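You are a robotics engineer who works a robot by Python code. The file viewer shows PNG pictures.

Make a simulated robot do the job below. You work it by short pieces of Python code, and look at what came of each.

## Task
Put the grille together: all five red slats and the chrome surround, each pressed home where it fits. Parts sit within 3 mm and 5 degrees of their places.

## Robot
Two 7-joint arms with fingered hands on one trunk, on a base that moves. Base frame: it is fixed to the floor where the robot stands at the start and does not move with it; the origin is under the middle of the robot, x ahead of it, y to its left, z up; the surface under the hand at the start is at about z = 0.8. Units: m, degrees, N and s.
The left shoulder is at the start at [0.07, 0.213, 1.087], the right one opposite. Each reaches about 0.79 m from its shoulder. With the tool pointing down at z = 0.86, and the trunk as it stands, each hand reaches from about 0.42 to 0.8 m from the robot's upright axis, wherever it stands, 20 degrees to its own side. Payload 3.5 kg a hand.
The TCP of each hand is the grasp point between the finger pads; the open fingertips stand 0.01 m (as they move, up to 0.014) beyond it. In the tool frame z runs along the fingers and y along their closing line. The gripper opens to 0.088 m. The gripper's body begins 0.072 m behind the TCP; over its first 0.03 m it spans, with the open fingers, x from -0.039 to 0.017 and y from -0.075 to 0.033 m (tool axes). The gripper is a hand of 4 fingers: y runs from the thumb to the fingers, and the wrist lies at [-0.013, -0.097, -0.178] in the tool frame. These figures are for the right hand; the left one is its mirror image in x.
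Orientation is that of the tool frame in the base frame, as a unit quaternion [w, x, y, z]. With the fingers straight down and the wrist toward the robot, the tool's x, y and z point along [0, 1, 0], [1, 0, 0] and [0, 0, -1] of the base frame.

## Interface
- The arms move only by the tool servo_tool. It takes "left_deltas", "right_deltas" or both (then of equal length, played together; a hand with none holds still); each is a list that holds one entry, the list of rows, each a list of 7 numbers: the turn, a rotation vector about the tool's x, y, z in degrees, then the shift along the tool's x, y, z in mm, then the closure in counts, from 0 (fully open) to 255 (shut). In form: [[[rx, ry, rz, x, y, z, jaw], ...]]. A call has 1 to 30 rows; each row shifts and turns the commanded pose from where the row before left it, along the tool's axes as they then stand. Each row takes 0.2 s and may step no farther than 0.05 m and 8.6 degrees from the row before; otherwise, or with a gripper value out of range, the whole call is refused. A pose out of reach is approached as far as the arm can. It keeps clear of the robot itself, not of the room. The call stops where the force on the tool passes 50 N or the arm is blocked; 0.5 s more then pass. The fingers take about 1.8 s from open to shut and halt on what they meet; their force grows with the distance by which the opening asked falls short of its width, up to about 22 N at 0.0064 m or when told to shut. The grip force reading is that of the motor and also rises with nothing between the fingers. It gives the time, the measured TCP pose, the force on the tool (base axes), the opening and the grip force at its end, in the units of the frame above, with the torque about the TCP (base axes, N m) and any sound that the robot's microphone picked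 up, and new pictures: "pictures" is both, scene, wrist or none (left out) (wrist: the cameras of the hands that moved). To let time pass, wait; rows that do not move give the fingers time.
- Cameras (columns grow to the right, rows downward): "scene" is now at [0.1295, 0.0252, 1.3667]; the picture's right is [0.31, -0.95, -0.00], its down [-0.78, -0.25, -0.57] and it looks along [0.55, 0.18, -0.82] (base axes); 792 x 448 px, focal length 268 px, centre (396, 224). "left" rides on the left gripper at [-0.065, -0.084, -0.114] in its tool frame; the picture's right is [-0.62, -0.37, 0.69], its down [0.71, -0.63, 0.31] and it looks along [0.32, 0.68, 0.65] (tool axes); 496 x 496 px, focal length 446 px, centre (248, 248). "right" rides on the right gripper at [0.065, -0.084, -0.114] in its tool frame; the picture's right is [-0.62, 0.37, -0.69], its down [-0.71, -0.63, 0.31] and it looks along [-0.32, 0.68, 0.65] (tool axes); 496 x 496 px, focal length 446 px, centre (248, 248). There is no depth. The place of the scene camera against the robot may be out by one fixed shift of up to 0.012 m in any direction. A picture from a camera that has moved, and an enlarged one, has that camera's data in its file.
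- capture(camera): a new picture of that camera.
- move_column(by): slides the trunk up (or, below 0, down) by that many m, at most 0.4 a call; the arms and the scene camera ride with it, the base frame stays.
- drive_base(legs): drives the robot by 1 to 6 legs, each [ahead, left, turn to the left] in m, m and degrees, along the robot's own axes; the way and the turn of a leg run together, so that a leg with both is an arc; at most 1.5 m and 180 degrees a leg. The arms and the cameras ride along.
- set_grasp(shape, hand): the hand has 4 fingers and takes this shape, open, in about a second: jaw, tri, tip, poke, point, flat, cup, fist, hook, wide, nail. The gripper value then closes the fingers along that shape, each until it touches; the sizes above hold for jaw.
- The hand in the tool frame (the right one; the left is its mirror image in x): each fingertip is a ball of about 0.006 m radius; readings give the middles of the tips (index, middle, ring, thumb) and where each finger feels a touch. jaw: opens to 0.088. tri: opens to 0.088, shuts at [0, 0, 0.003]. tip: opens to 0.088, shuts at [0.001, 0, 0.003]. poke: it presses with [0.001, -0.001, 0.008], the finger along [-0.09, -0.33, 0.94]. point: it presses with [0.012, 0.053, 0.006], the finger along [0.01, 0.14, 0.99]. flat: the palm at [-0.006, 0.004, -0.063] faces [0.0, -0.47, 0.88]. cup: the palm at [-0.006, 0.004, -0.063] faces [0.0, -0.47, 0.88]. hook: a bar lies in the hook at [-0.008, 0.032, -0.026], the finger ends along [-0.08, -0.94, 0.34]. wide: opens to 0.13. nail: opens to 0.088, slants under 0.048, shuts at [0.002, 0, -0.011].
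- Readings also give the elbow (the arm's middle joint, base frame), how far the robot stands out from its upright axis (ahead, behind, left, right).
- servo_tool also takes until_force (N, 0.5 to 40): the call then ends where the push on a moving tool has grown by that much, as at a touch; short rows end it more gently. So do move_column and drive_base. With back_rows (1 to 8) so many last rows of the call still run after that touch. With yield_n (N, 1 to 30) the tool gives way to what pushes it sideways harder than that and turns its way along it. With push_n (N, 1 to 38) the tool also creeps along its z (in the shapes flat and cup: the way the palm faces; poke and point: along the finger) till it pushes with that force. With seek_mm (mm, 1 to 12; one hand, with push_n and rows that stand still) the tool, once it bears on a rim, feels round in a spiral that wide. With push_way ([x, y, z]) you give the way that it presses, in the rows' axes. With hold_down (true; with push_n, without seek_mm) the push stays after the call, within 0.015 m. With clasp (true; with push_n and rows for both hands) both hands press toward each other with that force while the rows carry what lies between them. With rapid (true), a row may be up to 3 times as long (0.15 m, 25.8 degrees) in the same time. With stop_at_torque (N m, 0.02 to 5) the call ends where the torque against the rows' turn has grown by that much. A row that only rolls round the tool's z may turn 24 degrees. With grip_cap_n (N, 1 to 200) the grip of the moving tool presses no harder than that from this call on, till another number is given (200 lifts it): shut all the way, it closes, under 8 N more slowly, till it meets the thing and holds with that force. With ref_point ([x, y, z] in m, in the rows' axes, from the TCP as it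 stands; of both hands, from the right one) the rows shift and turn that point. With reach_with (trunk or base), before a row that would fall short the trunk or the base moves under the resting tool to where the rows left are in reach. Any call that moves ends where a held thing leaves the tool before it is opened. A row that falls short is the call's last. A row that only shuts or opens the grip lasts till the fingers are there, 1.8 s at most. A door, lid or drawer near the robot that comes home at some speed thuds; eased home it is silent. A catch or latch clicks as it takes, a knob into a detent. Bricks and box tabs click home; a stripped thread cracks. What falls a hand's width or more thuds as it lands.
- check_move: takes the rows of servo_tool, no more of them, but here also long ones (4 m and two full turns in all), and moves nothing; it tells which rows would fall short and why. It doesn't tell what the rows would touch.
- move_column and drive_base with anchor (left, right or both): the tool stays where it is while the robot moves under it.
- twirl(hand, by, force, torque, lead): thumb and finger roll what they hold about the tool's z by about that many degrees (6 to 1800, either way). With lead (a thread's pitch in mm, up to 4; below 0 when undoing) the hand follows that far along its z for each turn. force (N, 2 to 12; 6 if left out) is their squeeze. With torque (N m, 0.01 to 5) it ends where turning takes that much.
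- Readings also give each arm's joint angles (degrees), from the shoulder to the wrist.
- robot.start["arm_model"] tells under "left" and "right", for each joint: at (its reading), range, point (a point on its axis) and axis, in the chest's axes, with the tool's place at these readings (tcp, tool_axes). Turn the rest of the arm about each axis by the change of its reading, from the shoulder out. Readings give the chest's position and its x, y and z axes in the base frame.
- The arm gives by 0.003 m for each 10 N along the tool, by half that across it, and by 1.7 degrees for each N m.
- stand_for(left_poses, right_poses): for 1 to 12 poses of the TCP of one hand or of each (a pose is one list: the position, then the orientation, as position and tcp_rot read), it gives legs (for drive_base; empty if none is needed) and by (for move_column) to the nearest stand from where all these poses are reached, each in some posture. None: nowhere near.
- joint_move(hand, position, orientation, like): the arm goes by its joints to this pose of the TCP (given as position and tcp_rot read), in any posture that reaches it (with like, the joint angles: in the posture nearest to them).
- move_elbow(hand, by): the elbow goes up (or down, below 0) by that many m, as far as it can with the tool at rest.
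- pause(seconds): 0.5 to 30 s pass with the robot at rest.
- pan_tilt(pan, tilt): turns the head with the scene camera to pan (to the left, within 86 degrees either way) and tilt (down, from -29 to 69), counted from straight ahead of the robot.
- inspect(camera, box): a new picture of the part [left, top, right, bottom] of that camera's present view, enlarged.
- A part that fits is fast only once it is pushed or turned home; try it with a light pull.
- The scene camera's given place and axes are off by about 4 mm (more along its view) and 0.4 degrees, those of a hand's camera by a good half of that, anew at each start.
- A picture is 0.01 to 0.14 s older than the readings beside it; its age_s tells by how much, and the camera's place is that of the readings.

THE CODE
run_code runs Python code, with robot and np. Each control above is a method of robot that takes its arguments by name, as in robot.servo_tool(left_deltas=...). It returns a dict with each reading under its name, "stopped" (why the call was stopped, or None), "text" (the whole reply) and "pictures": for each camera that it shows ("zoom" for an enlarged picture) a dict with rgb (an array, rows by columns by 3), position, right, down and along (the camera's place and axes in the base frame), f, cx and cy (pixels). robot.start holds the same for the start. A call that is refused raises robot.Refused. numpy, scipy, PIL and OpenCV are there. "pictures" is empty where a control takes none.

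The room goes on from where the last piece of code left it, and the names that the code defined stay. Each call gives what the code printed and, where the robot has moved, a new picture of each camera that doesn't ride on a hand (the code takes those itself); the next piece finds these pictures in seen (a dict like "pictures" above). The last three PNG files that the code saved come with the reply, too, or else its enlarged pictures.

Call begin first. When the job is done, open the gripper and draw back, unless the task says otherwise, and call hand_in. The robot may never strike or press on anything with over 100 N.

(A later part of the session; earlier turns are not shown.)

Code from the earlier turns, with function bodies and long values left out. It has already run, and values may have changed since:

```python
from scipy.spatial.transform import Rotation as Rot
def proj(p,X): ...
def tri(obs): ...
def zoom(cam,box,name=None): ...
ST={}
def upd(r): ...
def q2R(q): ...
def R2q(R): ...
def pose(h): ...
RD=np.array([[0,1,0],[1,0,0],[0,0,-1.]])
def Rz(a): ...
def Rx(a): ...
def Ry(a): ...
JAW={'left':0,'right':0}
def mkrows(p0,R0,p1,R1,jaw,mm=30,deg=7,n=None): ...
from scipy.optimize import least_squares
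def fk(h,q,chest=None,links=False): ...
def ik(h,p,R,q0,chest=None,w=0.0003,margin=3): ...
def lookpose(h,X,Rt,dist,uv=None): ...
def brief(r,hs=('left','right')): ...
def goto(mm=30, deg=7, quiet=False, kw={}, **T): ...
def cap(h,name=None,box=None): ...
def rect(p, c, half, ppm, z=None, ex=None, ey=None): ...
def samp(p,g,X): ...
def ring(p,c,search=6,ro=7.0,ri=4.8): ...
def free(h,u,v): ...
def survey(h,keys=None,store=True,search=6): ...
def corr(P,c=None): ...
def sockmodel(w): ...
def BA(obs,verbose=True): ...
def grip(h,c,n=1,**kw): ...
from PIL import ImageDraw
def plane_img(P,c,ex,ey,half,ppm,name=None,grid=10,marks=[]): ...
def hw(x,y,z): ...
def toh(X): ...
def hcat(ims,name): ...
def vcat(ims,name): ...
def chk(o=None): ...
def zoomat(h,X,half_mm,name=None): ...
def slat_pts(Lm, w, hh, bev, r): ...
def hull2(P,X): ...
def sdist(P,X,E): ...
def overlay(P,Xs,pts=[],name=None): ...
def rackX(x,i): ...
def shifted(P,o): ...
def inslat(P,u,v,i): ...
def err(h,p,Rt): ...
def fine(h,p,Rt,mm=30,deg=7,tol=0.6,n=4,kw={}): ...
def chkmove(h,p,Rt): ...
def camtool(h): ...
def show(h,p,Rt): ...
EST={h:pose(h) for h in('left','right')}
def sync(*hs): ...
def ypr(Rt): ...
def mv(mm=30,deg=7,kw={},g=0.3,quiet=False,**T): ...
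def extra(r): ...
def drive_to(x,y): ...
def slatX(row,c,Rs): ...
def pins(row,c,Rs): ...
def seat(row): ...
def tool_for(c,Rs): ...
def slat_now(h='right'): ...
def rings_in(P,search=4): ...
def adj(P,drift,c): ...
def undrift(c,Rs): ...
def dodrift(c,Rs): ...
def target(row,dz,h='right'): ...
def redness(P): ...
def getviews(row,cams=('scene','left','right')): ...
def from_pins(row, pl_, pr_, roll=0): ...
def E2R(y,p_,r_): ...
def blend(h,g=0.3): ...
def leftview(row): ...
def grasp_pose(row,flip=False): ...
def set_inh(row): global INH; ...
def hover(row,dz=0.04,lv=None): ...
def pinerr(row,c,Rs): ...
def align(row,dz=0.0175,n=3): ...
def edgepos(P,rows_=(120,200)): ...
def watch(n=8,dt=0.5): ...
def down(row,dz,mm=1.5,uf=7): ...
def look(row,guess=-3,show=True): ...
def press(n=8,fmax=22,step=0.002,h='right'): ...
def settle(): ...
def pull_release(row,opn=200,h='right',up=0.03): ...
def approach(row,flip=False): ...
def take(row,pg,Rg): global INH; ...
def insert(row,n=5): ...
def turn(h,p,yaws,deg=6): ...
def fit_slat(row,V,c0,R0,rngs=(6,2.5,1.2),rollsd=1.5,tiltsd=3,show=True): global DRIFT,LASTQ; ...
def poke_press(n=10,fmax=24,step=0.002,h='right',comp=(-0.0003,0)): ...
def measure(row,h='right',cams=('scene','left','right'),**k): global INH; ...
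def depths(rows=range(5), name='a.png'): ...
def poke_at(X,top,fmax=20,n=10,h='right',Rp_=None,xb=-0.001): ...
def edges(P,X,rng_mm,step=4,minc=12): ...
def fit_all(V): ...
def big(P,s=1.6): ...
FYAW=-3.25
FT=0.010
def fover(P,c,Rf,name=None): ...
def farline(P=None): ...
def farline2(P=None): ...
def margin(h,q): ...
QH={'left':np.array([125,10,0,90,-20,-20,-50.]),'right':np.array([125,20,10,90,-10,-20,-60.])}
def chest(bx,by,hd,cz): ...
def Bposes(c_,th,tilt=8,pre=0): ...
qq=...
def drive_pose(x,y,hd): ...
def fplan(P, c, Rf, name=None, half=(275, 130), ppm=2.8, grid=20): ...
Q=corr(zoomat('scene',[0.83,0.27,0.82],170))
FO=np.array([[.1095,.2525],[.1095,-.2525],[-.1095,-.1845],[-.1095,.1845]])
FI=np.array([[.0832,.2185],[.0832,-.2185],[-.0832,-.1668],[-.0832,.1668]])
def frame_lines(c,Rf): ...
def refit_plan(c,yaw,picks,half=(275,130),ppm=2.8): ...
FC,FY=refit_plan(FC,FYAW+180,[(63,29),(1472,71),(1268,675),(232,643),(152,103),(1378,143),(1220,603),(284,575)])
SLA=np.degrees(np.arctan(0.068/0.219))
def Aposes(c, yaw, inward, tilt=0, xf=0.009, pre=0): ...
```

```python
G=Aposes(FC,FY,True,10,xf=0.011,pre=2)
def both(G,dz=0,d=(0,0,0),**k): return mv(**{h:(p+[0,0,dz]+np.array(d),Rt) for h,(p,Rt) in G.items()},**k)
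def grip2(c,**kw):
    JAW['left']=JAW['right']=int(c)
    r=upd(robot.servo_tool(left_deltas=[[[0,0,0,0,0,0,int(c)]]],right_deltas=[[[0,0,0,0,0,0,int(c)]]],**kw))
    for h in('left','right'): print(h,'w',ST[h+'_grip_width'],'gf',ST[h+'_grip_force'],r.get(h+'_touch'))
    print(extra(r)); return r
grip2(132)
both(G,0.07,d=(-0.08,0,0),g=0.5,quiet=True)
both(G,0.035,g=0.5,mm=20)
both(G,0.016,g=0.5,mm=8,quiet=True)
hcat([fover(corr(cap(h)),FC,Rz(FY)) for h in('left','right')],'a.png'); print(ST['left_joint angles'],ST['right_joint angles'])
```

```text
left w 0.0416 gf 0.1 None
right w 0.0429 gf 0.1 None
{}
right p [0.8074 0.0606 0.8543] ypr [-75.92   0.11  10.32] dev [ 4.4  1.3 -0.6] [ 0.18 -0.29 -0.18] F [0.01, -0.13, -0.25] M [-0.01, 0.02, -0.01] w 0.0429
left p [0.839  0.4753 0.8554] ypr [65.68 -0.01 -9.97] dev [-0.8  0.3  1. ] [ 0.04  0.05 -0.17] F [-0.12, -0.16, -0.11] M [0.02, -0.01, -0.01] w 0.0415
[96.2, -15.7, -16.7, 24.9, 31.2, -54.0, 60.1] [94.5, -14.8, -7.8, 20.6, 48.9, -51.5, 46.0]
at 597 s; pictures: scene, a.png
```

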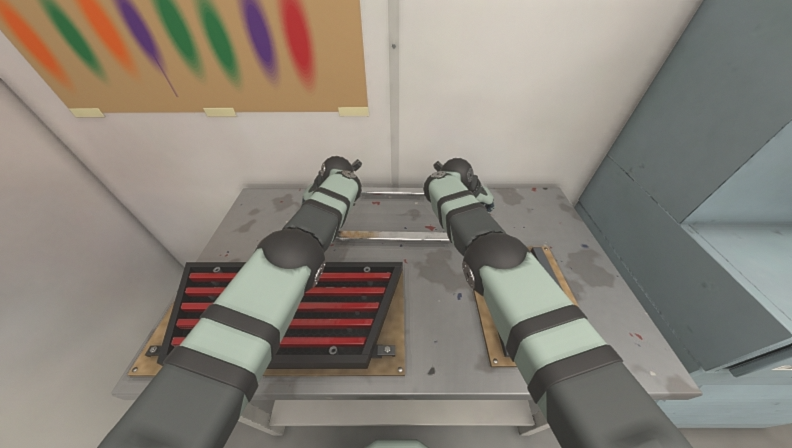

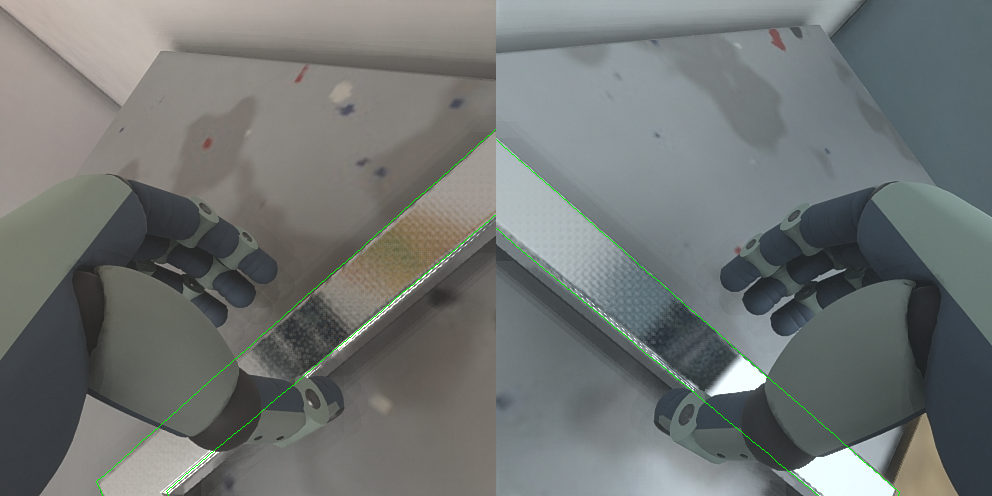

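```python
both(G,0.004,g=0.5,mm=5,kw=dict(until_force=4),quiet=True)
both(G,0.0,g=0.3,mm=3,kw=dict(until_force=4))
grip2(255,grip_cap_n=13); r=upd(robot.pause(seconds=1.5))
def status(tag=''):
    print(tag,ST['time_s'],*['\n  %s F %s M %s w %s gf %s touch %s'%(h,ST[h+'_mean force'],ST[h+'_moment'],ST[h+'_grip_width'],ST[h+'_grip_force'],ST.get(h+'_touch')) for h in('left','right')])
status()
both(G,0.012,g=0,mm=3,quiet=True); upd(robot.pause(seconds=2)); status()
hcat([fover(corr(cap(h)),FC+[0,0,0.012],Rz(FY)) for h in('left','right')],'a.png')
fover(corr(zoomat('scene',[0.83,0.27,0.82],170)),FC+[0,0,0.012],Rz(FY),'b.png');
```

```text
right p [0.8031 0.0595 0.8198] ypr [-75.73   0.04  10.07] dev [ 0.2  0.6 -0.3] [ 0.2  -0.19  0.04] F [0.07, -0.35, 0.11] M [0.02, 0.0, 0.02] w 0.0429
left p [0.8397 0.4752 0.8201] ypr [65.74 -0.   -9.97] dev [1.1 0.  0.7] [ 0.05  0.08 -0.06] F [0.44, 0.27, -0.09] M [0.02, -0.01, -0.01] w 0.0415
left w 0.0218 gf 13.1 [[-0.0047, 0.0133, 0.0028], [0.0087, 0.0113, 0.0035], [0.0222, 0.0104, 0.0019], [-0.0001, -0.0142, 0.0025]]
right w 0.0208 gf 13.2 [[0.0039, 0.013, 0.004], [-0.0091, 0.0129, 0.0026], [-0.0232, 0.0121, -0.0003], [-0.0001, -0.014, 0.0018]]
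{}
 604.2 
  left F [0.14, 0.27, 0.06] M [0.0, -0.04, -0.03] w 0.0215 gf 13.0 touch [[-0.0048, 0.0116, 0.0029], [0.0098, 0.0123, 0.0029], [0.0225, 0.0108, -0.0008], [-0.0003, -0.014, 0.0021]] 
  right F [0.73, -0.92, 0.65] M [-0.01, -0.02, 0.04] w 0.0206 gf 12.5 touch [[0.0037, 0.0126, 0.0046], [-0.0088, 0.0131, 0.0027], [-0.0227, 0.012, -0.0005], [0.0009, -0.014, 0.0026]]
 608.2 
  left F [0.09, 0.67, -0.77] M [0.0, 0.01, -0.05] w 0.0215 gf 13.6 touch [[-0.005, 0.0131, 0.0033], [0.0084, 0.0112, 0.0033], [0.0228, 0.011, 0.0004], [-0.0007, -0.0142, 0.0029]] 
  right F [0.0, -0.51, -0.89] M [0.01, -0.03, -0.03] w 0.0202 gf 13.5 touch [[0.0062, 0.0131, 0.0043], [-0.0089, 0.0135, 0.0031], [-0.0231, 0.0115, 0.0004], [0.0003, -0.0134, 0.0025]]
at 608 s; pictures: scene, a.png, b.png
```

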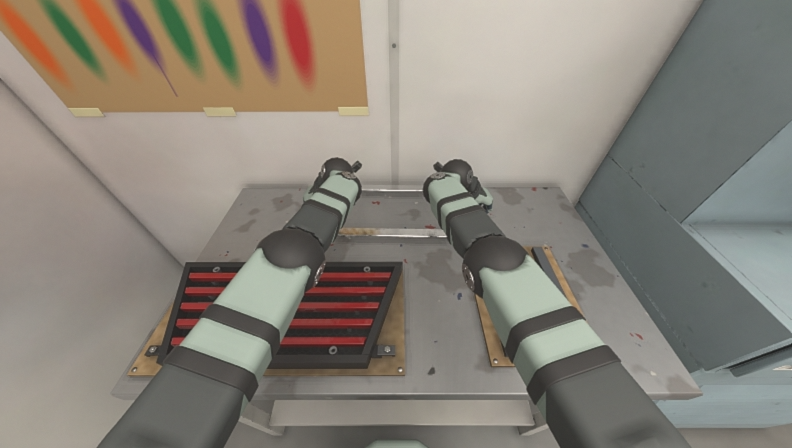

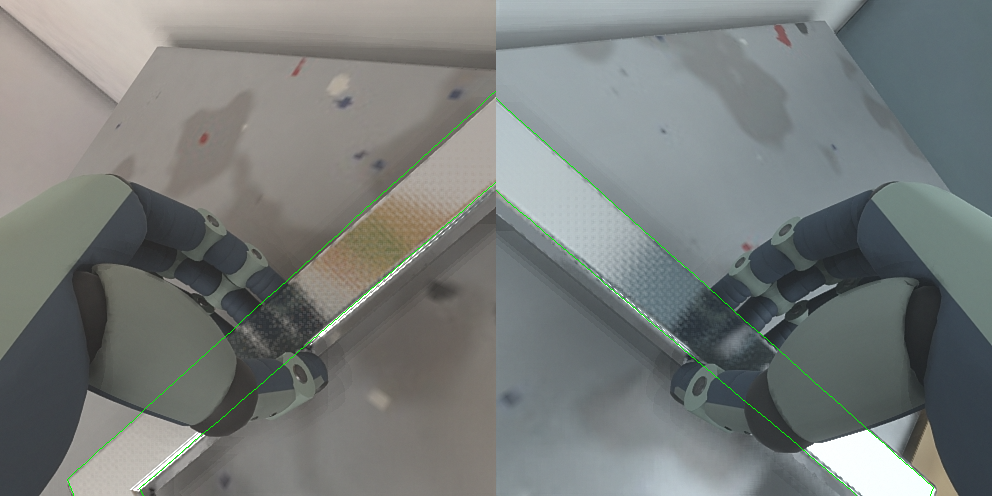

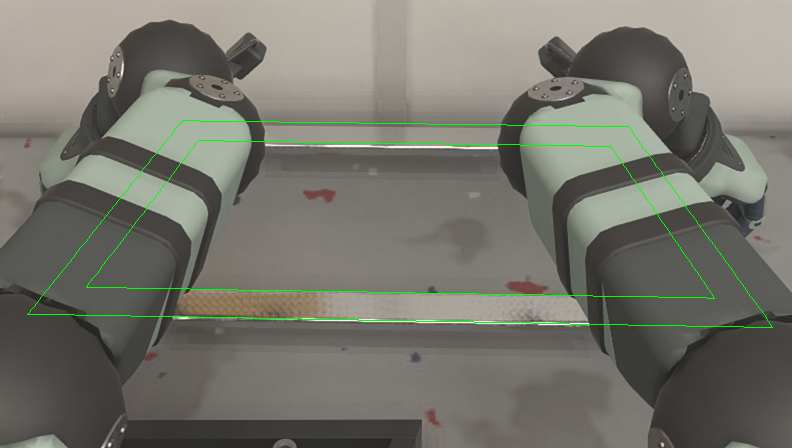

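```python
FRM=[FC+[0,0,0.012],FY]
def ride(fn):
    # a base or trunk move with the surround in both hands: its pose follows the hands
    a={h:EST[h][0].copy() for h in EST}; r=upd(fn()); settle(); sync()
    v0=a['left']-a['right'];v1=EST['left'][0]-EST['right'][0]; dy=np.degrees(np.arctan2(v1[1],v1[0])-np.arctan2(v0[1],v0[0]))
    m0=(a['left']+a['right'])/2;m1=(EST['left'][0]+EST['right'][0])/2
    FRM[0]=m1+Rz(dy)@(FRM[0]-m0);FRM[1]+=dy; print('base',ST['robot x, y, heading'],ST['chest position'][2],r['stopped'],extra(r),'surround',FRM,'span',np.linalg.norm(v0),np.linalg.norm(v1)); return r
def carry_rows(c1,y1,mm=15,deg=3,E=None,F=None,dR=None):
    E=E or EST; c0,y0=F or FRM; c1=np.asarray(c1,float); n=max(1,int(np.ceil(np.linalg.norm(c1-c0)*1000/mm)),int(np.ceil(abs(y1-y0)/deg))); rows={};end={}
    for h in('left','right'):
        p0,R0=E[h]; rows[h]=[]; p,Rt=p0,R0
        for i in range(1,n+1):
            Rk=Rz((y1-y0)*i/n)
            if dR is not None: Rk=Rot.from_rotvec(np.radians(dR)*i/n).as_matrix()@Rk
            p2=c0+(c1-c0)*i/n+Rk@(p0-c0);R2=Rk@R0
            rows[h]+=mkrows(p,Rt,p2,R2,JAW[h],n=1); p,Rt=p2,R2
        end[h]=(p,Rt)
    return rows,end
def carry(c1,y1,mm=15,deg=3,kw={},quiet=False,dR=None,check=True):
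    rows,end=carry_rows(c1,y1,mm,deg,dR=dR); assert len(rows['left'])<=30
    if check:
        t=robot.check_move(left_deltas=[rows['left']],right_deltas=[rows['right']])['text']
        if not t.startswith('every row'): print('NOT MOVED',t); return None
    r=upd(robot.servo_tool(left_deltas=[rows['left']],right_deltas=[rows['right']],**kw)); ex=extra(r); settle()
    dev={}
    for h in end: EST[h]=end[h]; dev[h]=np.round(blend(h,1 if r['stopped'] else 0)[0],1)
    FRM[0]=np.asarray(c1,float);FRM[1]=y1
    if not quiet or r['stopped'] or ex: print('surround',FRM[0],round(FRM[1],2),r['stopped'],ex,*['| %s dev %s F %s w %s'%(h,dev[h],ST[h+'_mean force'],ST[h+'_grip_width']) for h in end])
    return r
ride(lambda:robot.move_column(by=0.045))
bx,by,bh=ST['robot x, y, heading']; d=Rz(-bh)@np.array([0.092-bx,0.045-by,0])
ride(lambda:robot.drive_base(legs=[[float(d[0]),float(d[1]),0.0]])); status()
hcat([fover(corr(cap(h)),FRM[0],Rz(FRM[1])) for h in('left','right')],'a.png')
```

```text
base [0.1091, 0.3118, -2.9] 1.1015 None {} surround [array([0.8284, 0.2661, 0.8676]), np.float64(174.7990163992623)] span 0.4174652626275326 0.41782383214665225
base [0.0925, 0.0505, -3.0] 1.1019 None {} surround [array([ 0.8094, -0.0013,  0.8678]), np.float64(174.7294303779339)] span 0.41782383214665225 0.4190035237887099
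 612.9 
  left F [0.16, -0.1, -1.11] M [-0.03, -0.01, -0.06] w 0.0198 gf 13.2 touch [[-0.0065, 0.0133, 0.0033], [0.0107, 0.0117, 0.0044], [0.0228, 0.0123, 0.0006], [0.0006, -0.0139, 0.0024]] 
  right F [0.15, -0.05, -1.01] M [-0.01, 0.0, -0.03] w 0.0205 gf 13.1 touch [[0.0056, 0.0123, 0.0037], [-0.009, 0.012, 0.003], [-0.0228, 0.0122, 0.0009], [0.0006, -0.0145, 0.0027]]
at 613 s; pictures: scene, a.png
```

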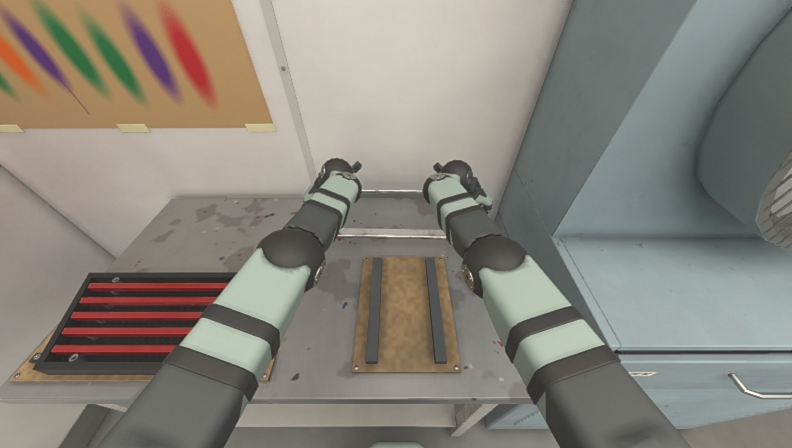

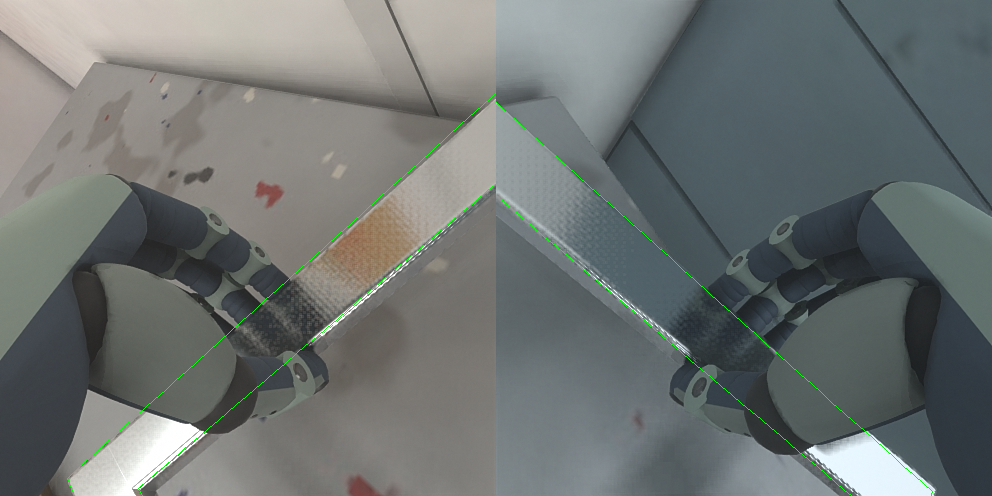

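```python
r=carry([0.67,0.002,0.866],177.5,mm=14)
if r is not None and not r['stopped']: r=carry([0.529,0.005,0.85],181.0,mm=14)
print(ST['left_joint angles'],ST['right_joint angles'],ST['left_elbow'],ST['right_elbow'])
upd(robot.pan_tilt(pan=0,tilt=58)); settle(); status()
hcat([fover(corr(cap(h)),FRM[0],Rz(FRM[1])) for h in('left','right')],'a.png')
fover(corr(zoomat('scene',FRM[0],180)),FRM[0],Rz(FRM[1]),'b.png');
```

```text
surround [0.67  0.002 0.866] 177.5 None {} | left dev [-1.6  0.8  0.5] F [-0.19, -2.29, -0.82] w 0.021 | right dev [-1.7  0.9  1.2] F [0.35, 2.08, -0.99] w 0.0204
surround [0.529 0.005 0.85 ] 181.0 None {} | left dev [-1.5  0.3 -2.4] F [0.1, -2.82, -0.86] w 0.0201 | right dev [-3.2  0.7  2.3] F [0.45, 3.05, -1.29] w 0.021
[138.5, -11.8, 28.0, 128.9, 48.6, -6.5, 100.0] [133.9, 4.2, 29.6, 127.4, 58.8, 5.1, 82.5] [0.3784, 0.165, 1.2975] [0.3784, -0.192, 1.2881]
 621.9 
  left F [-0.09, -2.46, -0.8] M [0.0, 0.0, -0.03] w 0.0208 gf 12.8 touch [[-0.005, 0.0118, 0.0028], [0.0094, 0.0111, 0.0032], [0.023, 0.011, -0.0001], [-0.0002, -0.0152, 0.0024]] 
  right F [0.12, 2.72, -1.16] M [0.0, -0.01, -0.01] w 0.021 gf 12.9 touch [[0.0048, 0.0119, 0.0033], [-0.0089, 0.0113, 0.0034], [-0.0227, 0.0111, 0.0002], [0.0002, -0.0153, 0.0023]]
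at 622 s; pictures: scene, a.png, b.png
```

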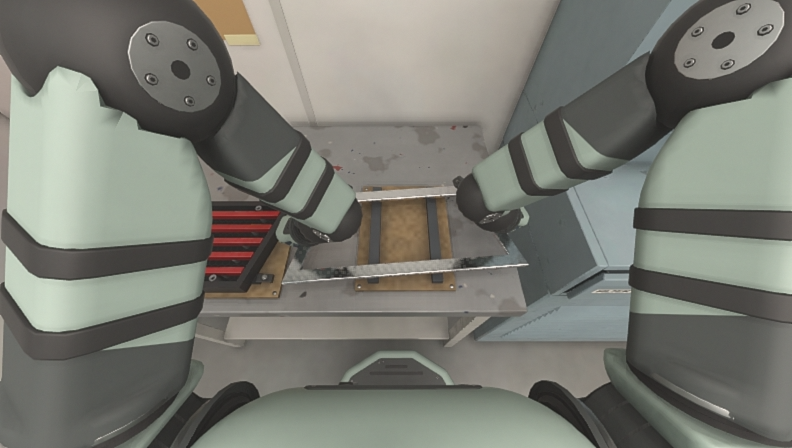

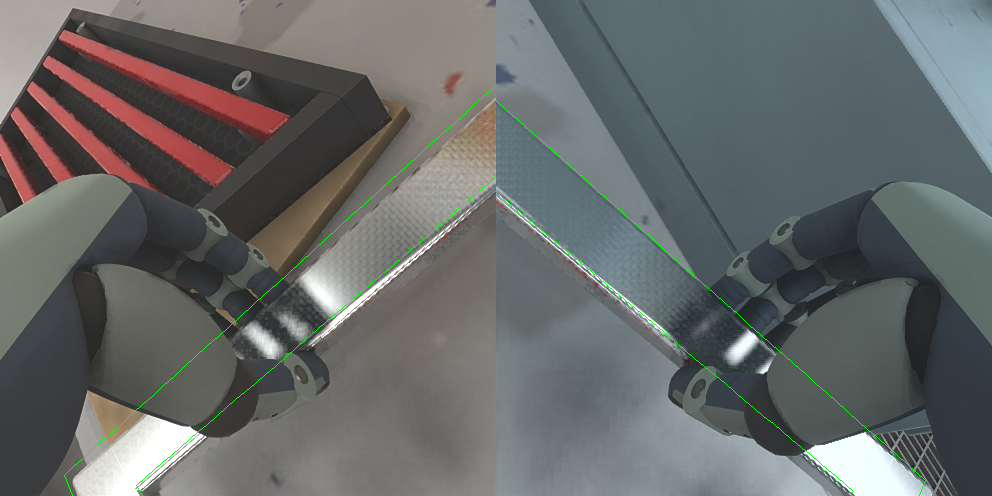

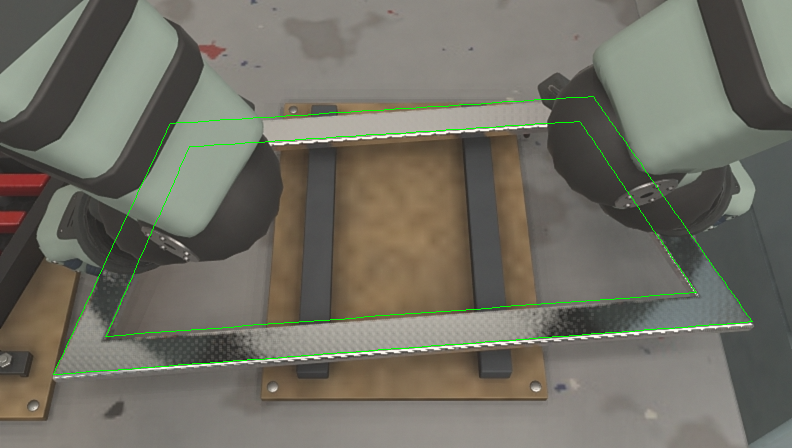

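```python
r=carry([0.530,0.005,0.830],181.0,mm=5,kw=dict(until_force=5))
for z in(0.827,0.825,0.8235):
    r=carry([0.530,0.005,z],181.0,mm=2,kw=dict(until_force=5))
    if ST['left_mean force'][2]+ST['right_mean force'][2]>-0.3: break
grip2(140)
sync(); mv(mm=8,g=0.5,**{h:(EST[h][0]+[0,0,0.05],EST[h][1]) for h in EST})
FRM[0][2]=0.825
mv(left=(np.array([0.55,0.30,0.97]),RD),right=(np.array([0.52,-0.20,0.97]),RD),quiet=True)
Q=corr(zoomat('scene',FRM[0],180)); fplan(Q,FRM[0],Rz(FRM[1]),'a.png');
```

```text
surround [0.53  0.005 0.83 ] 181.0 None {} | left dev [-0.2  0.2 -1.2] F [-0.16, 0.99, -0.73] w 0.0211 | right dev [-2.4  0.1  0.3] F [0.31, -1.61, -0.77] w 0.021
surround [0.53  0.005 0.827] 181.0 None {} | left dev [ 0.1  0.6 -0.1] F [-0.14, -0.99, -0.88] w 0.0205 | right dev [-2.3  0.3  0.1] F [0.39, 1.05, -1.19] w 0.021
surround [0.53  0.005 0.825] 181.0 None {} | left dev [ 0.1 -0.1 -0.6] F [-0.18, -2.12, -0.84] w 0.0205 | right dev [-2.1  1.2  0.5] F [0.06, 2.1, -0.84] w 0.021
surround [0.53   0.005  0.8235] 181.0 None {} | left dev [0.  0.8 0.6] F [0.8, -2.49, 2.88] w 0.0205 | right dev [-2.6 -0.4  1.4] F [0.38, 2.69, 0.77] w 0.0211
left w 0.0392 gf 0.0 None
right w 0.0396 gf 0.0 None
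{}
left p [0.5194 0.2151 0.8816] ypr [71.87  0.07 -9.72] dev [-0.9  0.3 -1.6] [ 0.02 -0.01 -0.02] F [0.05, -0.15, 0.19] M [-0.01, -0.06, 0.04] w 0.0397
right p [ 0.5237 -0.2047  0.8829] ypr [-69.85   0.27  10.19] dev [ 0.3  1.2 -1.3] [-0.01 -0.09 -0.09] F [0.12, 0.1, -0.15] M [0.0, -0.02, 0.01] w 0.0395
at 635 s; pictures: scene, a.png
```

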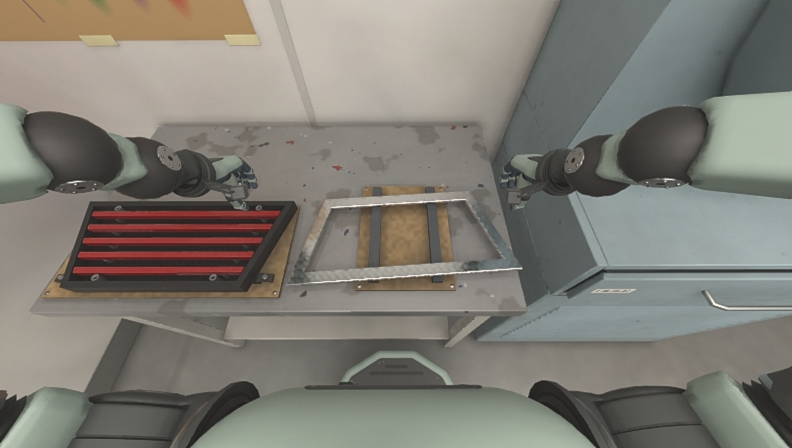

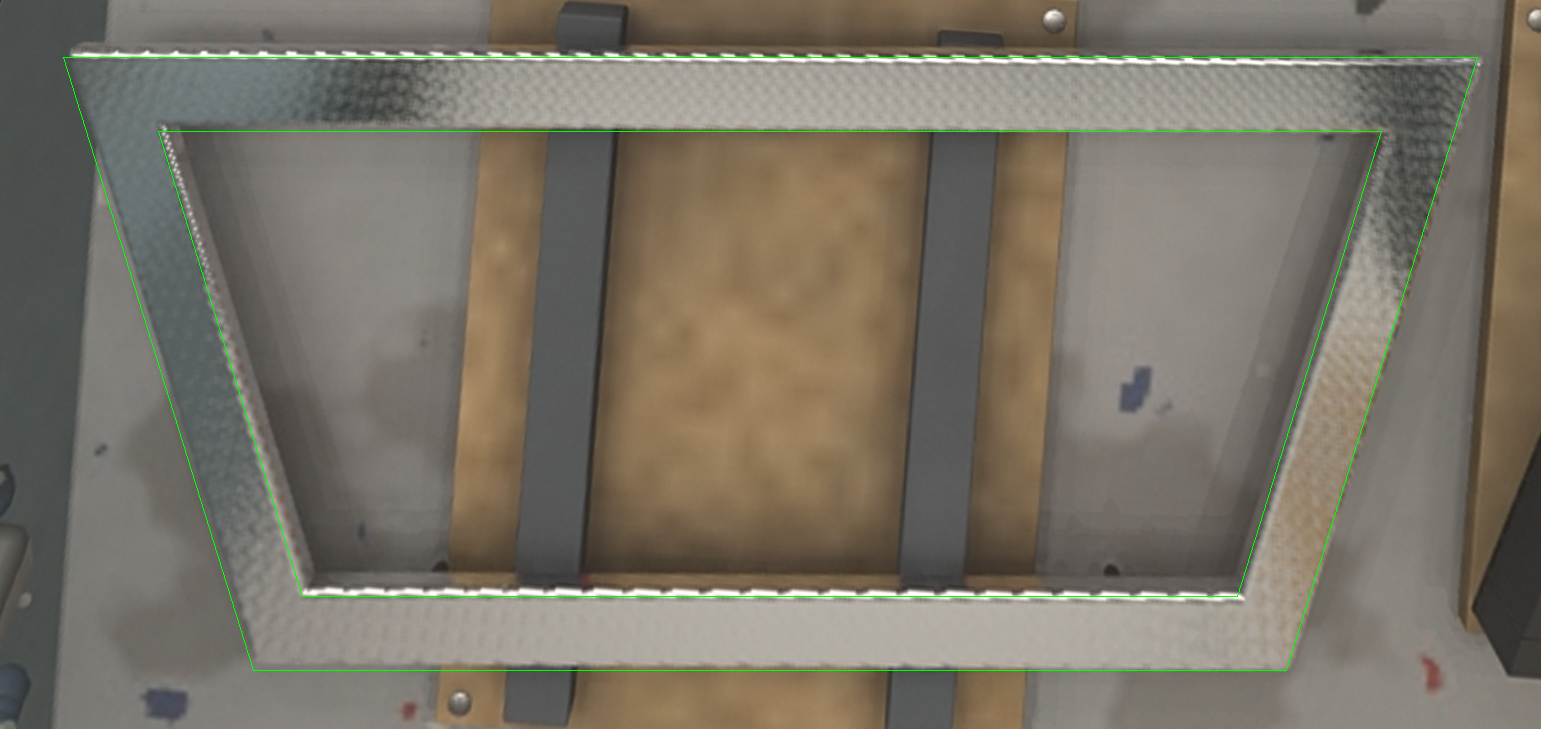

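```python
FRM[0],FRM[1]=refit_plan(FRM[0],FRM[1],[(69,52),(1480,61),(1290,671),(252,664),(162,124),(1385,132),(1243,599),(301,593)]); print(FRM)
def Bgrip(c,yaw,tilt=8,pre=2):
    Rf=Rz(yaw); out={}
    for h,s in(('right',1),('left',-1)):
        g=c+Rf@np.array([s*0.0963,0,FT/2]); sg=1 if h=='right' else -1
        Rt=Rz(yaw+(180 if s>0 else 0)+sg*pre)@Ry(tilt)@RD
        out[h]=(g-Rt@np.array([-0.003*sg,-0.001,0.0025]),Rt)
    return out
G=Bgrip(*FRM)
for h in G: print(h,G[h][0],ypr(G[h][1]))
bx,by,bh=ST['robot x, y, heading']
for h in G: print(h,[np.round(v,1) for v in ik(h,*G[h],qq[h])])
ok=turn('left',[0.58,0.16,0.93],[-60,-110])
ok=ok and turn('left',[0.60,0.06,0.91],[-150])
print(ok,chkmove('left',G['left'][0]+[0,0,0.03],G['left'][1]))
print(chkmove('right',G['right'][0]+[0,0,0.04],G['right'][1]))
```

```text
[ 0.7143 -0.9821 -0.3547] [ 0.3  0.5  0.4 -0.6 -0.3  0.9 -0.5 -0.8 -0.4 -0.1 -0.3 -0.4  0.4  1.7  0.3 -1.2]
[array([0.5293, 0.006 , 0.825 ]), np.float64(180.64529379235316)]
right [0.4342 0.0079 0.8323] [2.65 8.   0.  ]
left [0.6243 0.0101 0.8323] [178.65   8.     0.  ]
right [array([131.6,  -9.7,  51.2, 134. ,  48.1,  18.7,  37.4]), np.float64(0.0), np.float64(0.0)]
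left [array([  90.5,  -18.4,   14.9,   18.5,  -20.3,  -99.7, -135.2]), np.float64(0.0), np.float64(0.0)]
-60 [143.8, 31.6, 20.6, 115.2, 4.7, -14.9, -65.6] [0.3555, 0.3884, 1.289] [0.11, 0.21, -0.31] 0.0397
-110 [133.5, 23.6, 18.9, 92.7, -9.6, -55.5, -99.8] [0.3949, 0.3505, 1.2666] [-0.16, 0.38, -0.11] 0.0397
-150 [114.5, 1.4, 26.6, 59.8, -18.7, -82.7, -112.6] [0.4524, 0.233, 1.2001] [0.42, 0.43, 0.34] 0.0397
True every row is in reach
left fingertips at the last pose, as now bent (base frame): [[0.599, 0.017, 0.855], [0.598, 0.003, 0.855], [0.597, -0.011, 0.858], [0.651, 0.011, 0.863]]
every row is in reach
right fingertips at the last pose, as now bent (base frame): [[0.458, 0.013, 0.865], [0.458, -0.001, 0.865], [0.459, -0.014, 0.867], [0.406, 0.006, 0.873]]
at 644 s; pictures: scene
```

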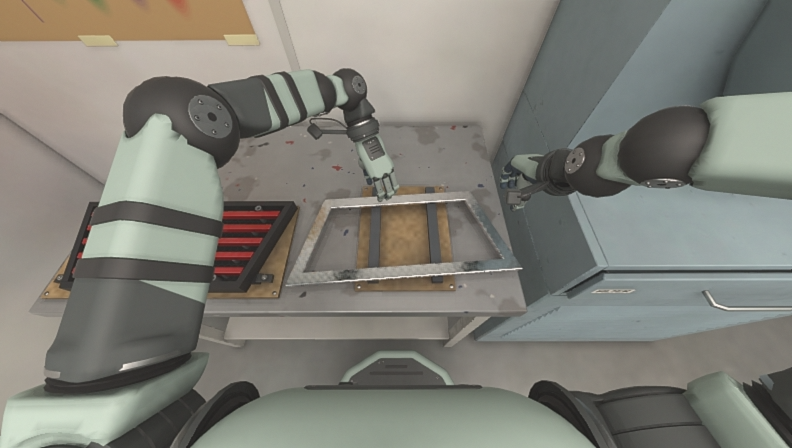

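```python
mv(left=(G['left'][0]+[0,0,0.035],G['left'][1]),g=0.5,mm=20)
mv(right=(G['right'][0]+[0,0,0.06],G['right'][1]),g=0.5,mm=25,quiet=True)
both(G,0.03,g=0.5,mm=10)
print(ST['left_joint angles'],ST['right_joint angles'],ST['left_elbow'],ST['right_elbow'])
Fh=[FRM[0]+[0,0,0.03],FRM[1]]
for c1,y1 in(([0.527,0.02,0.855],352.5),([0.527,0.035,0.855],352.5)):
    rows,end=carry_rows(c1,y1,deg=6,F=Fh)
    print(len(rows['left']),robot.check_move(left_deltas=[rows['left']],right_deltas=[rows['right']])['text'])
hcat([fover(corr(cap(h)),FRM[0],Rz(FRM[1])) for h in('left','right')],'a.png')
```

```text
left p [0.6237 0.0092 0.8672] ypr [178.57   8.04  -0.08] dev [-1.2 -1.7 -0.3] [ 0.15 -0.08 -0.13] F [0.0, 0.21, 0.24] M [0.01, 0.01, -0.01] w 0.0397
right p [0.4336 0.0085 0.889 ] ypr [ 2.6   8.01 -0.2 ] dev [-0.6  0.5 -3.4] [-0.2  -0.   -0.01] F [0.19, -0.32, 0.05] M [0.03, 0.0, 0.01] w 0.0395
right p [0.4348 0.0078 0.8628] ypr [ 2.59  8.   -0.11] dev [ 1.3 -0.2  1. ] [-0.21 -0.   -0.08] F [-0.24, -0.56, -0.08] M [-0.02, 0.01, 0.02] w 0.0395
left p [0.6237 0.01   0.8626] ypr [178.6    8.04  -0.04] dev [-1.2 -0.3  0.6] [ 0.07 -0.09 -0.08] F [-0.41, 0.02, -0.28] M [-0.02, -0.01, -0.02] w 0.0397
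[99.6, -17.0, 16.7, 30.0, -21.0, -96.5, -134.0] [143.1, -10.9, 50.3, 136.2, 39.8, 12.6, 37.9] [0.4489, 0.1427, 1.1226] [0.3396, -0.1049, 1.3199]
29 every row is in reach
left fingertips at the last pose, as now bent (base frame): [[0.457, 0.021, 0.855], [0.459, 0.034, 0.855], [0.463, 0.048, 0.858], [0.406, 0.034, 0.864]]
right fingertips at the last pose, as now bent (base frame): [[0.595, 0.002, 0.857], [0.596, 0.015, 0.858], [0.597, 0.029, 0.86], [0.647, 0.002, 0.866]]
29 every row is in reach
left fingertips at the last pose, as now bent (base frame): [[0.457, 0.036, 0.855], [0.46, 0.05, 0.855], [0.463, 0.063, 0.858], [0.407, 0.049, 0.863]]
right fingertips at the last pose, as now bent (base frame): [[0.594, 0.017, 0.858], [0.596, 0.031, 0.858], [0.597, 0.044, 0.86], [0.647, 0.017, 0.866]]
at 651 s; pictures: scene, a.png
```

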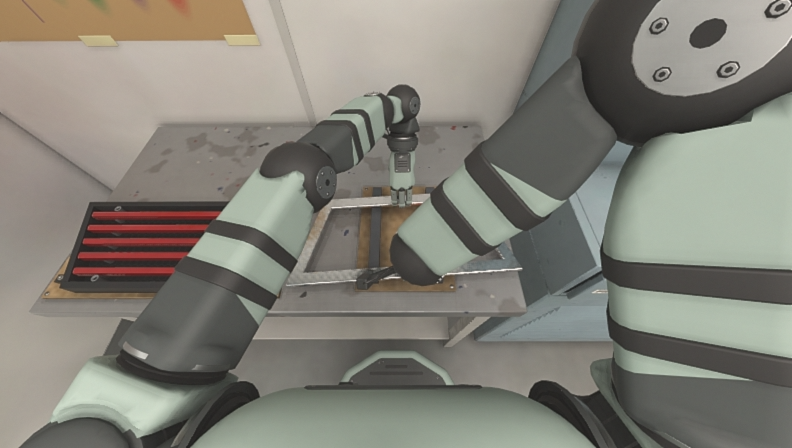

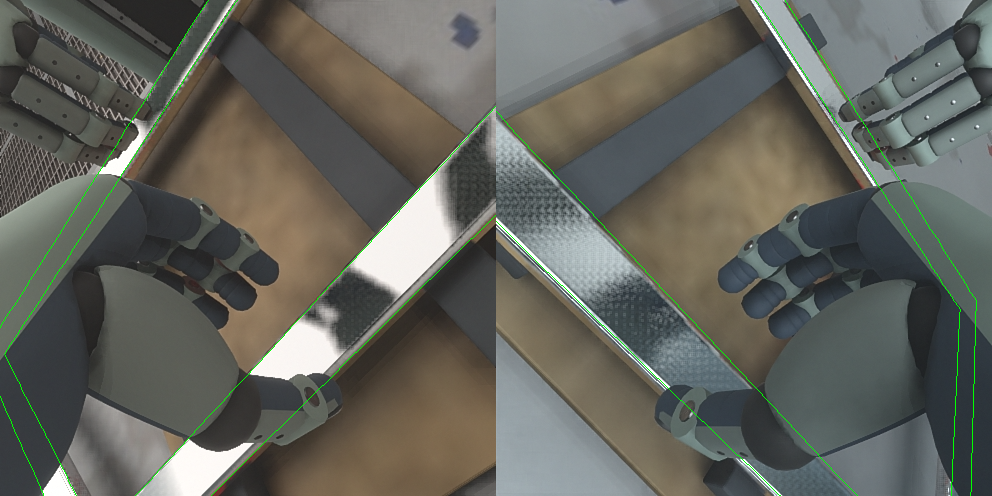

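```python
PATH=[([0.545,0.012,0.858],210),([0.59,0.015,0.858],240),([0.595,0.015,0.858],275),([0.555,0.012,0.858],315),([0.527,0.008,0.855],352.5)]
E_=dict(EST);F_=Fh; RW={'left':[],'right':[]}
for c1,y1 in PATH:
    rows,E_=carry_rows(c1,y1,mm=50,deg=7.5,E=E_,F=F_); F_=[np.array(c1),y1]
    for h in RW: RW[h]+=rows[h]
rows,E_=carry_rows([0.527,0.008,0.825],352.5,mm=50,E=E_,F=F_)
for h in RW: RW[h]+=rows[h]
t=robot.check_move(left_deltas=[RW['left']],right_deltas=[RW['right']])['text']; print(len(RW['left']),t)
if t.startswith('every row'):
    both(G,0.014,g=0.5,mm=8,quiet=True)
    both(G,0.004,g=0.5,mm=5,kw=dict(until_force=4),quiet=True)
    both(G,0.0,g=0.3,mm=3,kw=dict(until_force=4))
    grip2(255,grip_cap_n=13); r=upd(robot.pause(seconds=1.5)); status()
    carry(FRM[0]+[0,0,0.012],FRM[1],mm=3); upd(robot.pause(seconds=2)); status()
    hcat([fover(corr(cap(h)),FRM[0],Rz(FRM[1])) for h in('left','right')],'a.png')
    fover(corr(zoomat('scene',FRM[0],180)),FRM[0],Rz(FRM[1]),'b.png');
```

```text
25 every row is in reach
left fingertips at the last pose, as now bent (base frame): [[0.457, 0.009, 0.826], [0.459, 0.023, 0.826], [0.463, 0.036, 0.828], [0.406, 0.022, 0.834]]
right fingertips at the last pose, as now bent (base frame): [[0.595, -0.01, 0.827], [0.596, 0.003, 0.827], [0.597, 0.017, 0.829], [0.647, -0.01, 0.836]]
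right p [0.4336 0.0082 0.8322] ypr [2.63 8.   0.1 ] dev [-1.8  0.7 -0.5] [ 0.32  0.   -0.1 ] F [-0.26, 0.07, 0.01] M [-0.01, -0.02, -0.02] w 0.0395
left p [0.6244 0.0102 0.8322] ypr [178.63   7.98  -0.02] dev [ 0.2  0.5 -0.5] [ 0.08  0.06 -0.04] F [0.13, 0.14, -0.25] M [-0.01, 0.01, 0.02] w 0.0397
left w 0.0247 gf 12.7 [[-0.0045, 0.0143, 0.0043], [0.0085, 0.0129, 0.003], [0.0228, 0.0131, 0.0012], [0.0006, -0.0159, 0.0022]]
right w 0.0238 gf 13.1 [[0.0048, 0.0142, 0.0046], [-0.0097, 0.0139, 0.0039], [-0.0228, 0.0128, 0.0013], [0.0, -0.0143, 0.0015]]
{}
 658.6 
  left F [-2.29, -0.07, -0.13] M [-0.03, 0.03, -0.03] w 0.0243 gf 13.5 touch [[-0.0057, 0.0146, 0.0038], [0.0087, 0.0143, 0.0033], [0.0228, 0.0132, 0.001], [-0.0007, -0.0144, 0.002]] 
  right F [2.44, 0.14, 0.13] M [0.02, -0.12, 0.04] w 0.0233 gf 13.0 touch [[0.0051, 0.0143, 0.0037], [-0.0098, 0.0144, 0.0026], [-0.0236, 0.0131, 0.001], [0.0001, -0.0145, 0.0025]]
surround [0.5293 0.006  0.837 ] 180.65 None {} | left dev [ 0.5 -0.1  0.3] F [-0.4, -0.13, -0.93] w 0.0241 | right dev [ 0.5 -0.9  0.6] F [-0.03, 0.04, -1.05] w 0.0229
 662.6 
  left F [-0.4, -0.29, -0.88] M [-0.04, 0.0, 0.01] w 0.0241 gf 13.3 touch [[-0.0057, 0.0142, 0.0034], [0.0094, 0.0134, 0.0036], [0.0236, 0.0119, 0.0006], [-0.0002, -0.0154, 0.0014]] 
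  right F [0.24, 0.12, -0.82] M [-0.03, -0.07, 0.02] w 0.0218 gf 12.5 touch [[0.0048, 0.0138, 0.0042], [-0.0097, 0.0126, 0.0036], [-0.023, 0.0121, 0.0002], [0.0003, -0.0147, 0.0018]]
at 663 s; pictures: scene, a.png, b.png
```

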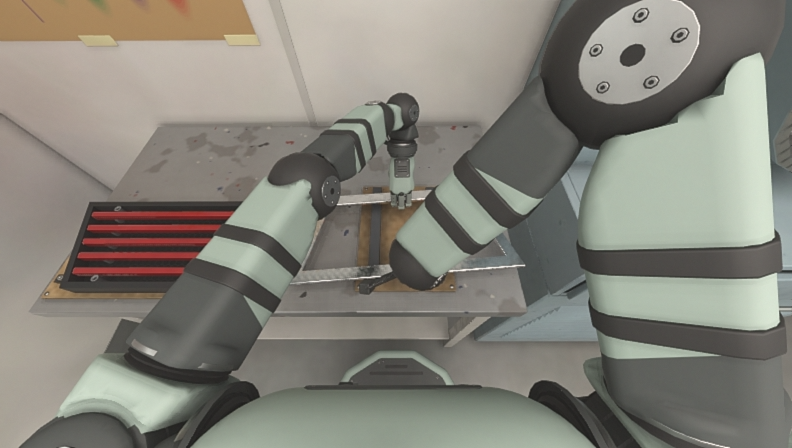

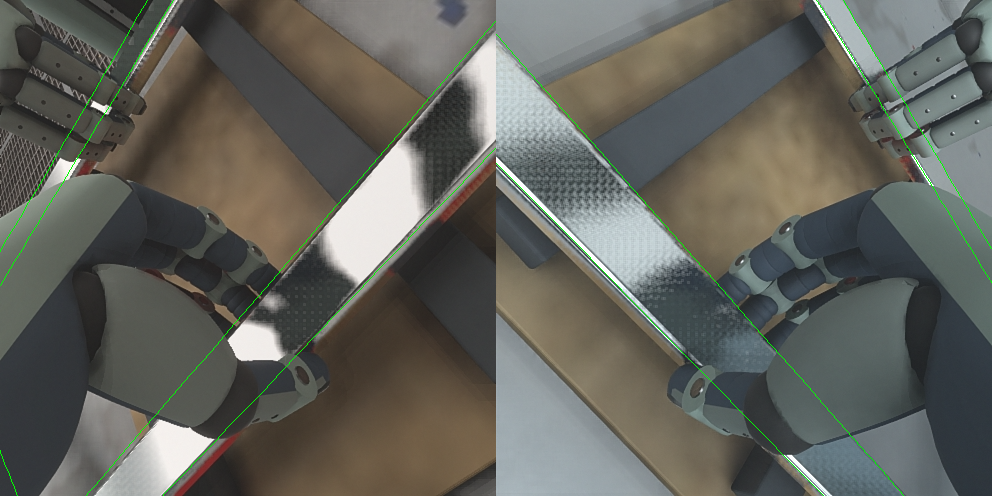

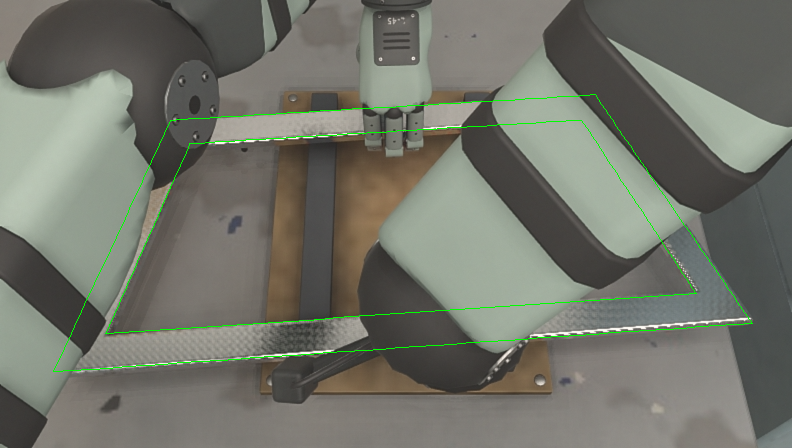

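```python
def held():
    return all(ST[h+'_grip_width']>0.015 and abs(ST[h+'_mean force'][2]+0.9)<0.9 and np.hypot(*ST[h+'_mean force'][:2])<7 for h in('left','right'))
r=carry([0.529,0.007,0.858],FRM[1],mm=6)
ims=[]
for c1,y1 in PATH[:2]:
    if not held(): break
    r=carry(c1,y1,mm=8,deg=2.5)
    ims.append(fover(corr(cap('scene',None,[220,110,580,314])),FRM[0],Rz(FRM[1])))
    if r is None or r['stopped']: break
hcat(ims,'b.png'); status()
hcat([fover(corr(cap(h)),FRM[0],Rz(FRM[1])) for h in('left','right')],'a.png')
```

```text
surround [0.529 0.007 0.858] 180.65 None {} | left dev [-0.1  0.1 -0.6] F [-0.14, 0.12, -0.65] w 0.0237 | right dev [ 0.5 -1.1  0.1] F [0.52, -0.22, -0.74] w 0.0217
surround [0.545 0.012 0.858] 210 None {} | left dev [-1.9  0.2  1.2] F [1.35, 0.72, -0.96] w 0.0222 | right dev [1.2 0.1 0.8] F [-1.43, -0.64, -1.38] w 0.0211
surround [0.59  0.015 0.858] 240 None {} | left dev [-0.3 -0.1  1.1] F [-0.81, -1.28, -0.52] w 0.0222 | right dev [1.  0.  0.8] F [0.86, 1.79, -0.7] w 0.0211
 671.0 
  left F [-0.81, -1.28, -0.52] M [-0.07, 0.03, 0.02] w 0.0222 gf 13.3 touch [[-0.0048, 0.0143, 0.0031], [0.009, 0.0129, 0.0038], [0.023, 0.0122, 0.0014], [-0.0003, -0.0153, 0.0013]] 
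  right F [0.86, 1.79, -0.7] M [0.09, -0.02, 0.05] w 0.0211 gf 13.0 touch [[0.0041, 0.0139, 0.004], [-0.0088, 0.0137, 0.0048], [-0.023, 0.0133, 0.0013], [0.0, -0.0153, 0.002]]
at 671 s; pictures: scene, b.png, a.png
```

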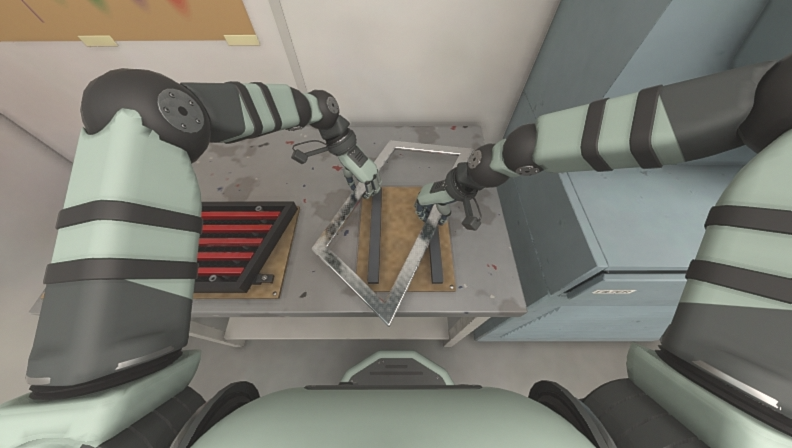

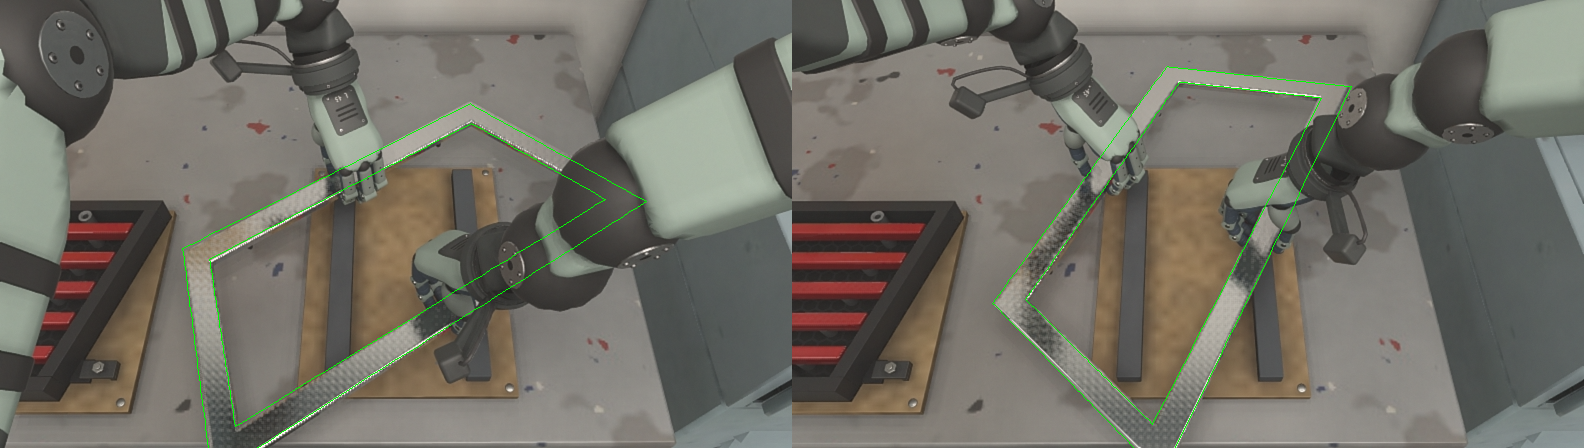

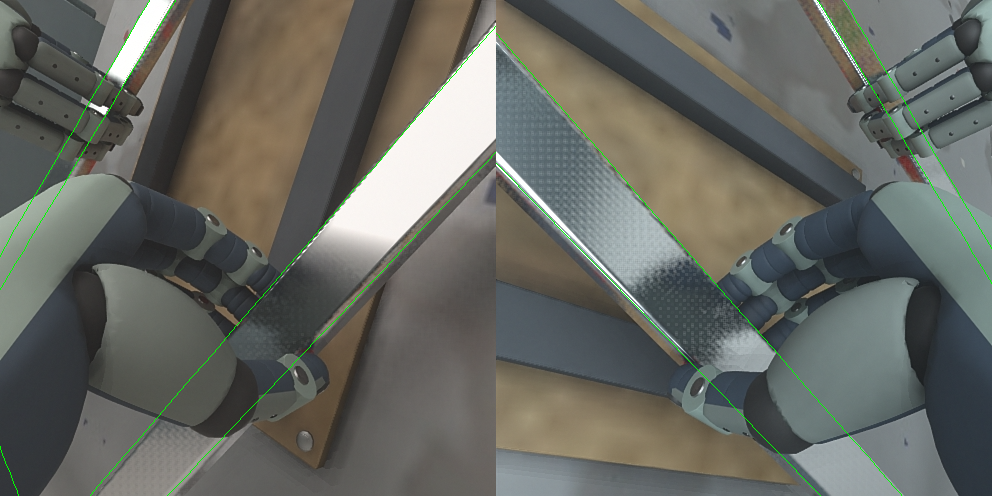

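```python
ims=[]
for c1,y1 in PATH[2:]:
    if not held(): print('grip check failed'); break
    r=carry(c1,y1,mm=8,deg=2.5)
    ims.append(fover(corr(cap('scene',None,[220,110,580,314])),FRM[0],Rz(FRM[1])))
    if r is None or r['stopped']: break
hcat(ims[-2:],'b.png'); status()
hcat([fover(corr(cap(h)),FRM[0],Rz(FRM[1])) for h in('left','right')],'a.png')
```

```text
surround [0.595 0.015 0.858] 275 None {} | left dev [-1.5  0.4 -0.3] F [0.38, -2.24, -0.76] w 0.0226 | right dev [0.4 0.3 1.2] F [-0.64, 2.42, -0.82] w 0.0211
surround [0.555 0.012 0.858] 315 None {} | left dev [1.4 0.8 0.5] F [1.78, -1.25, -1.34] w 0.0227 | right dev [1.3 0.2 1.1] F [-1.69, 0.95, -1.28] w 0.0218
surround [0.527 0.008 0.855] 352.5 None {} | left dev [-1.1  1.1  0.1] F [3.29, -0.39, -1.07] w 0.0228 | right dev [-0.3  1.9  2.1] F [-3.28, 0.5, -1.06] w 0.0212
 683.0 
  left F [3.29, -0.39, -1.07] M [0.0, -0.04, -0.02] w 0.0228 gf 12.6 touch [[-0.005, 0.0145, 0.0035], [0.009, 0.0146, 0.004], [0.0226, 0.0131, 0.0011], [-0.0002, -0.0141, 0.0022]] 
  right F [-3.28, 0.5, -1.06] M [0.02, 0.05, 0.03] w 0.0212 gf 13.1 touch [[0.0048, 0.0142, 0.0044], [-0.0087, 0.0135, 0.0039], [-0.0219, 0.0128, 0.0002], [0.0001, -0.014, 0.0016]]
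at 683 s; pictures: scene, b.png, a.png
```

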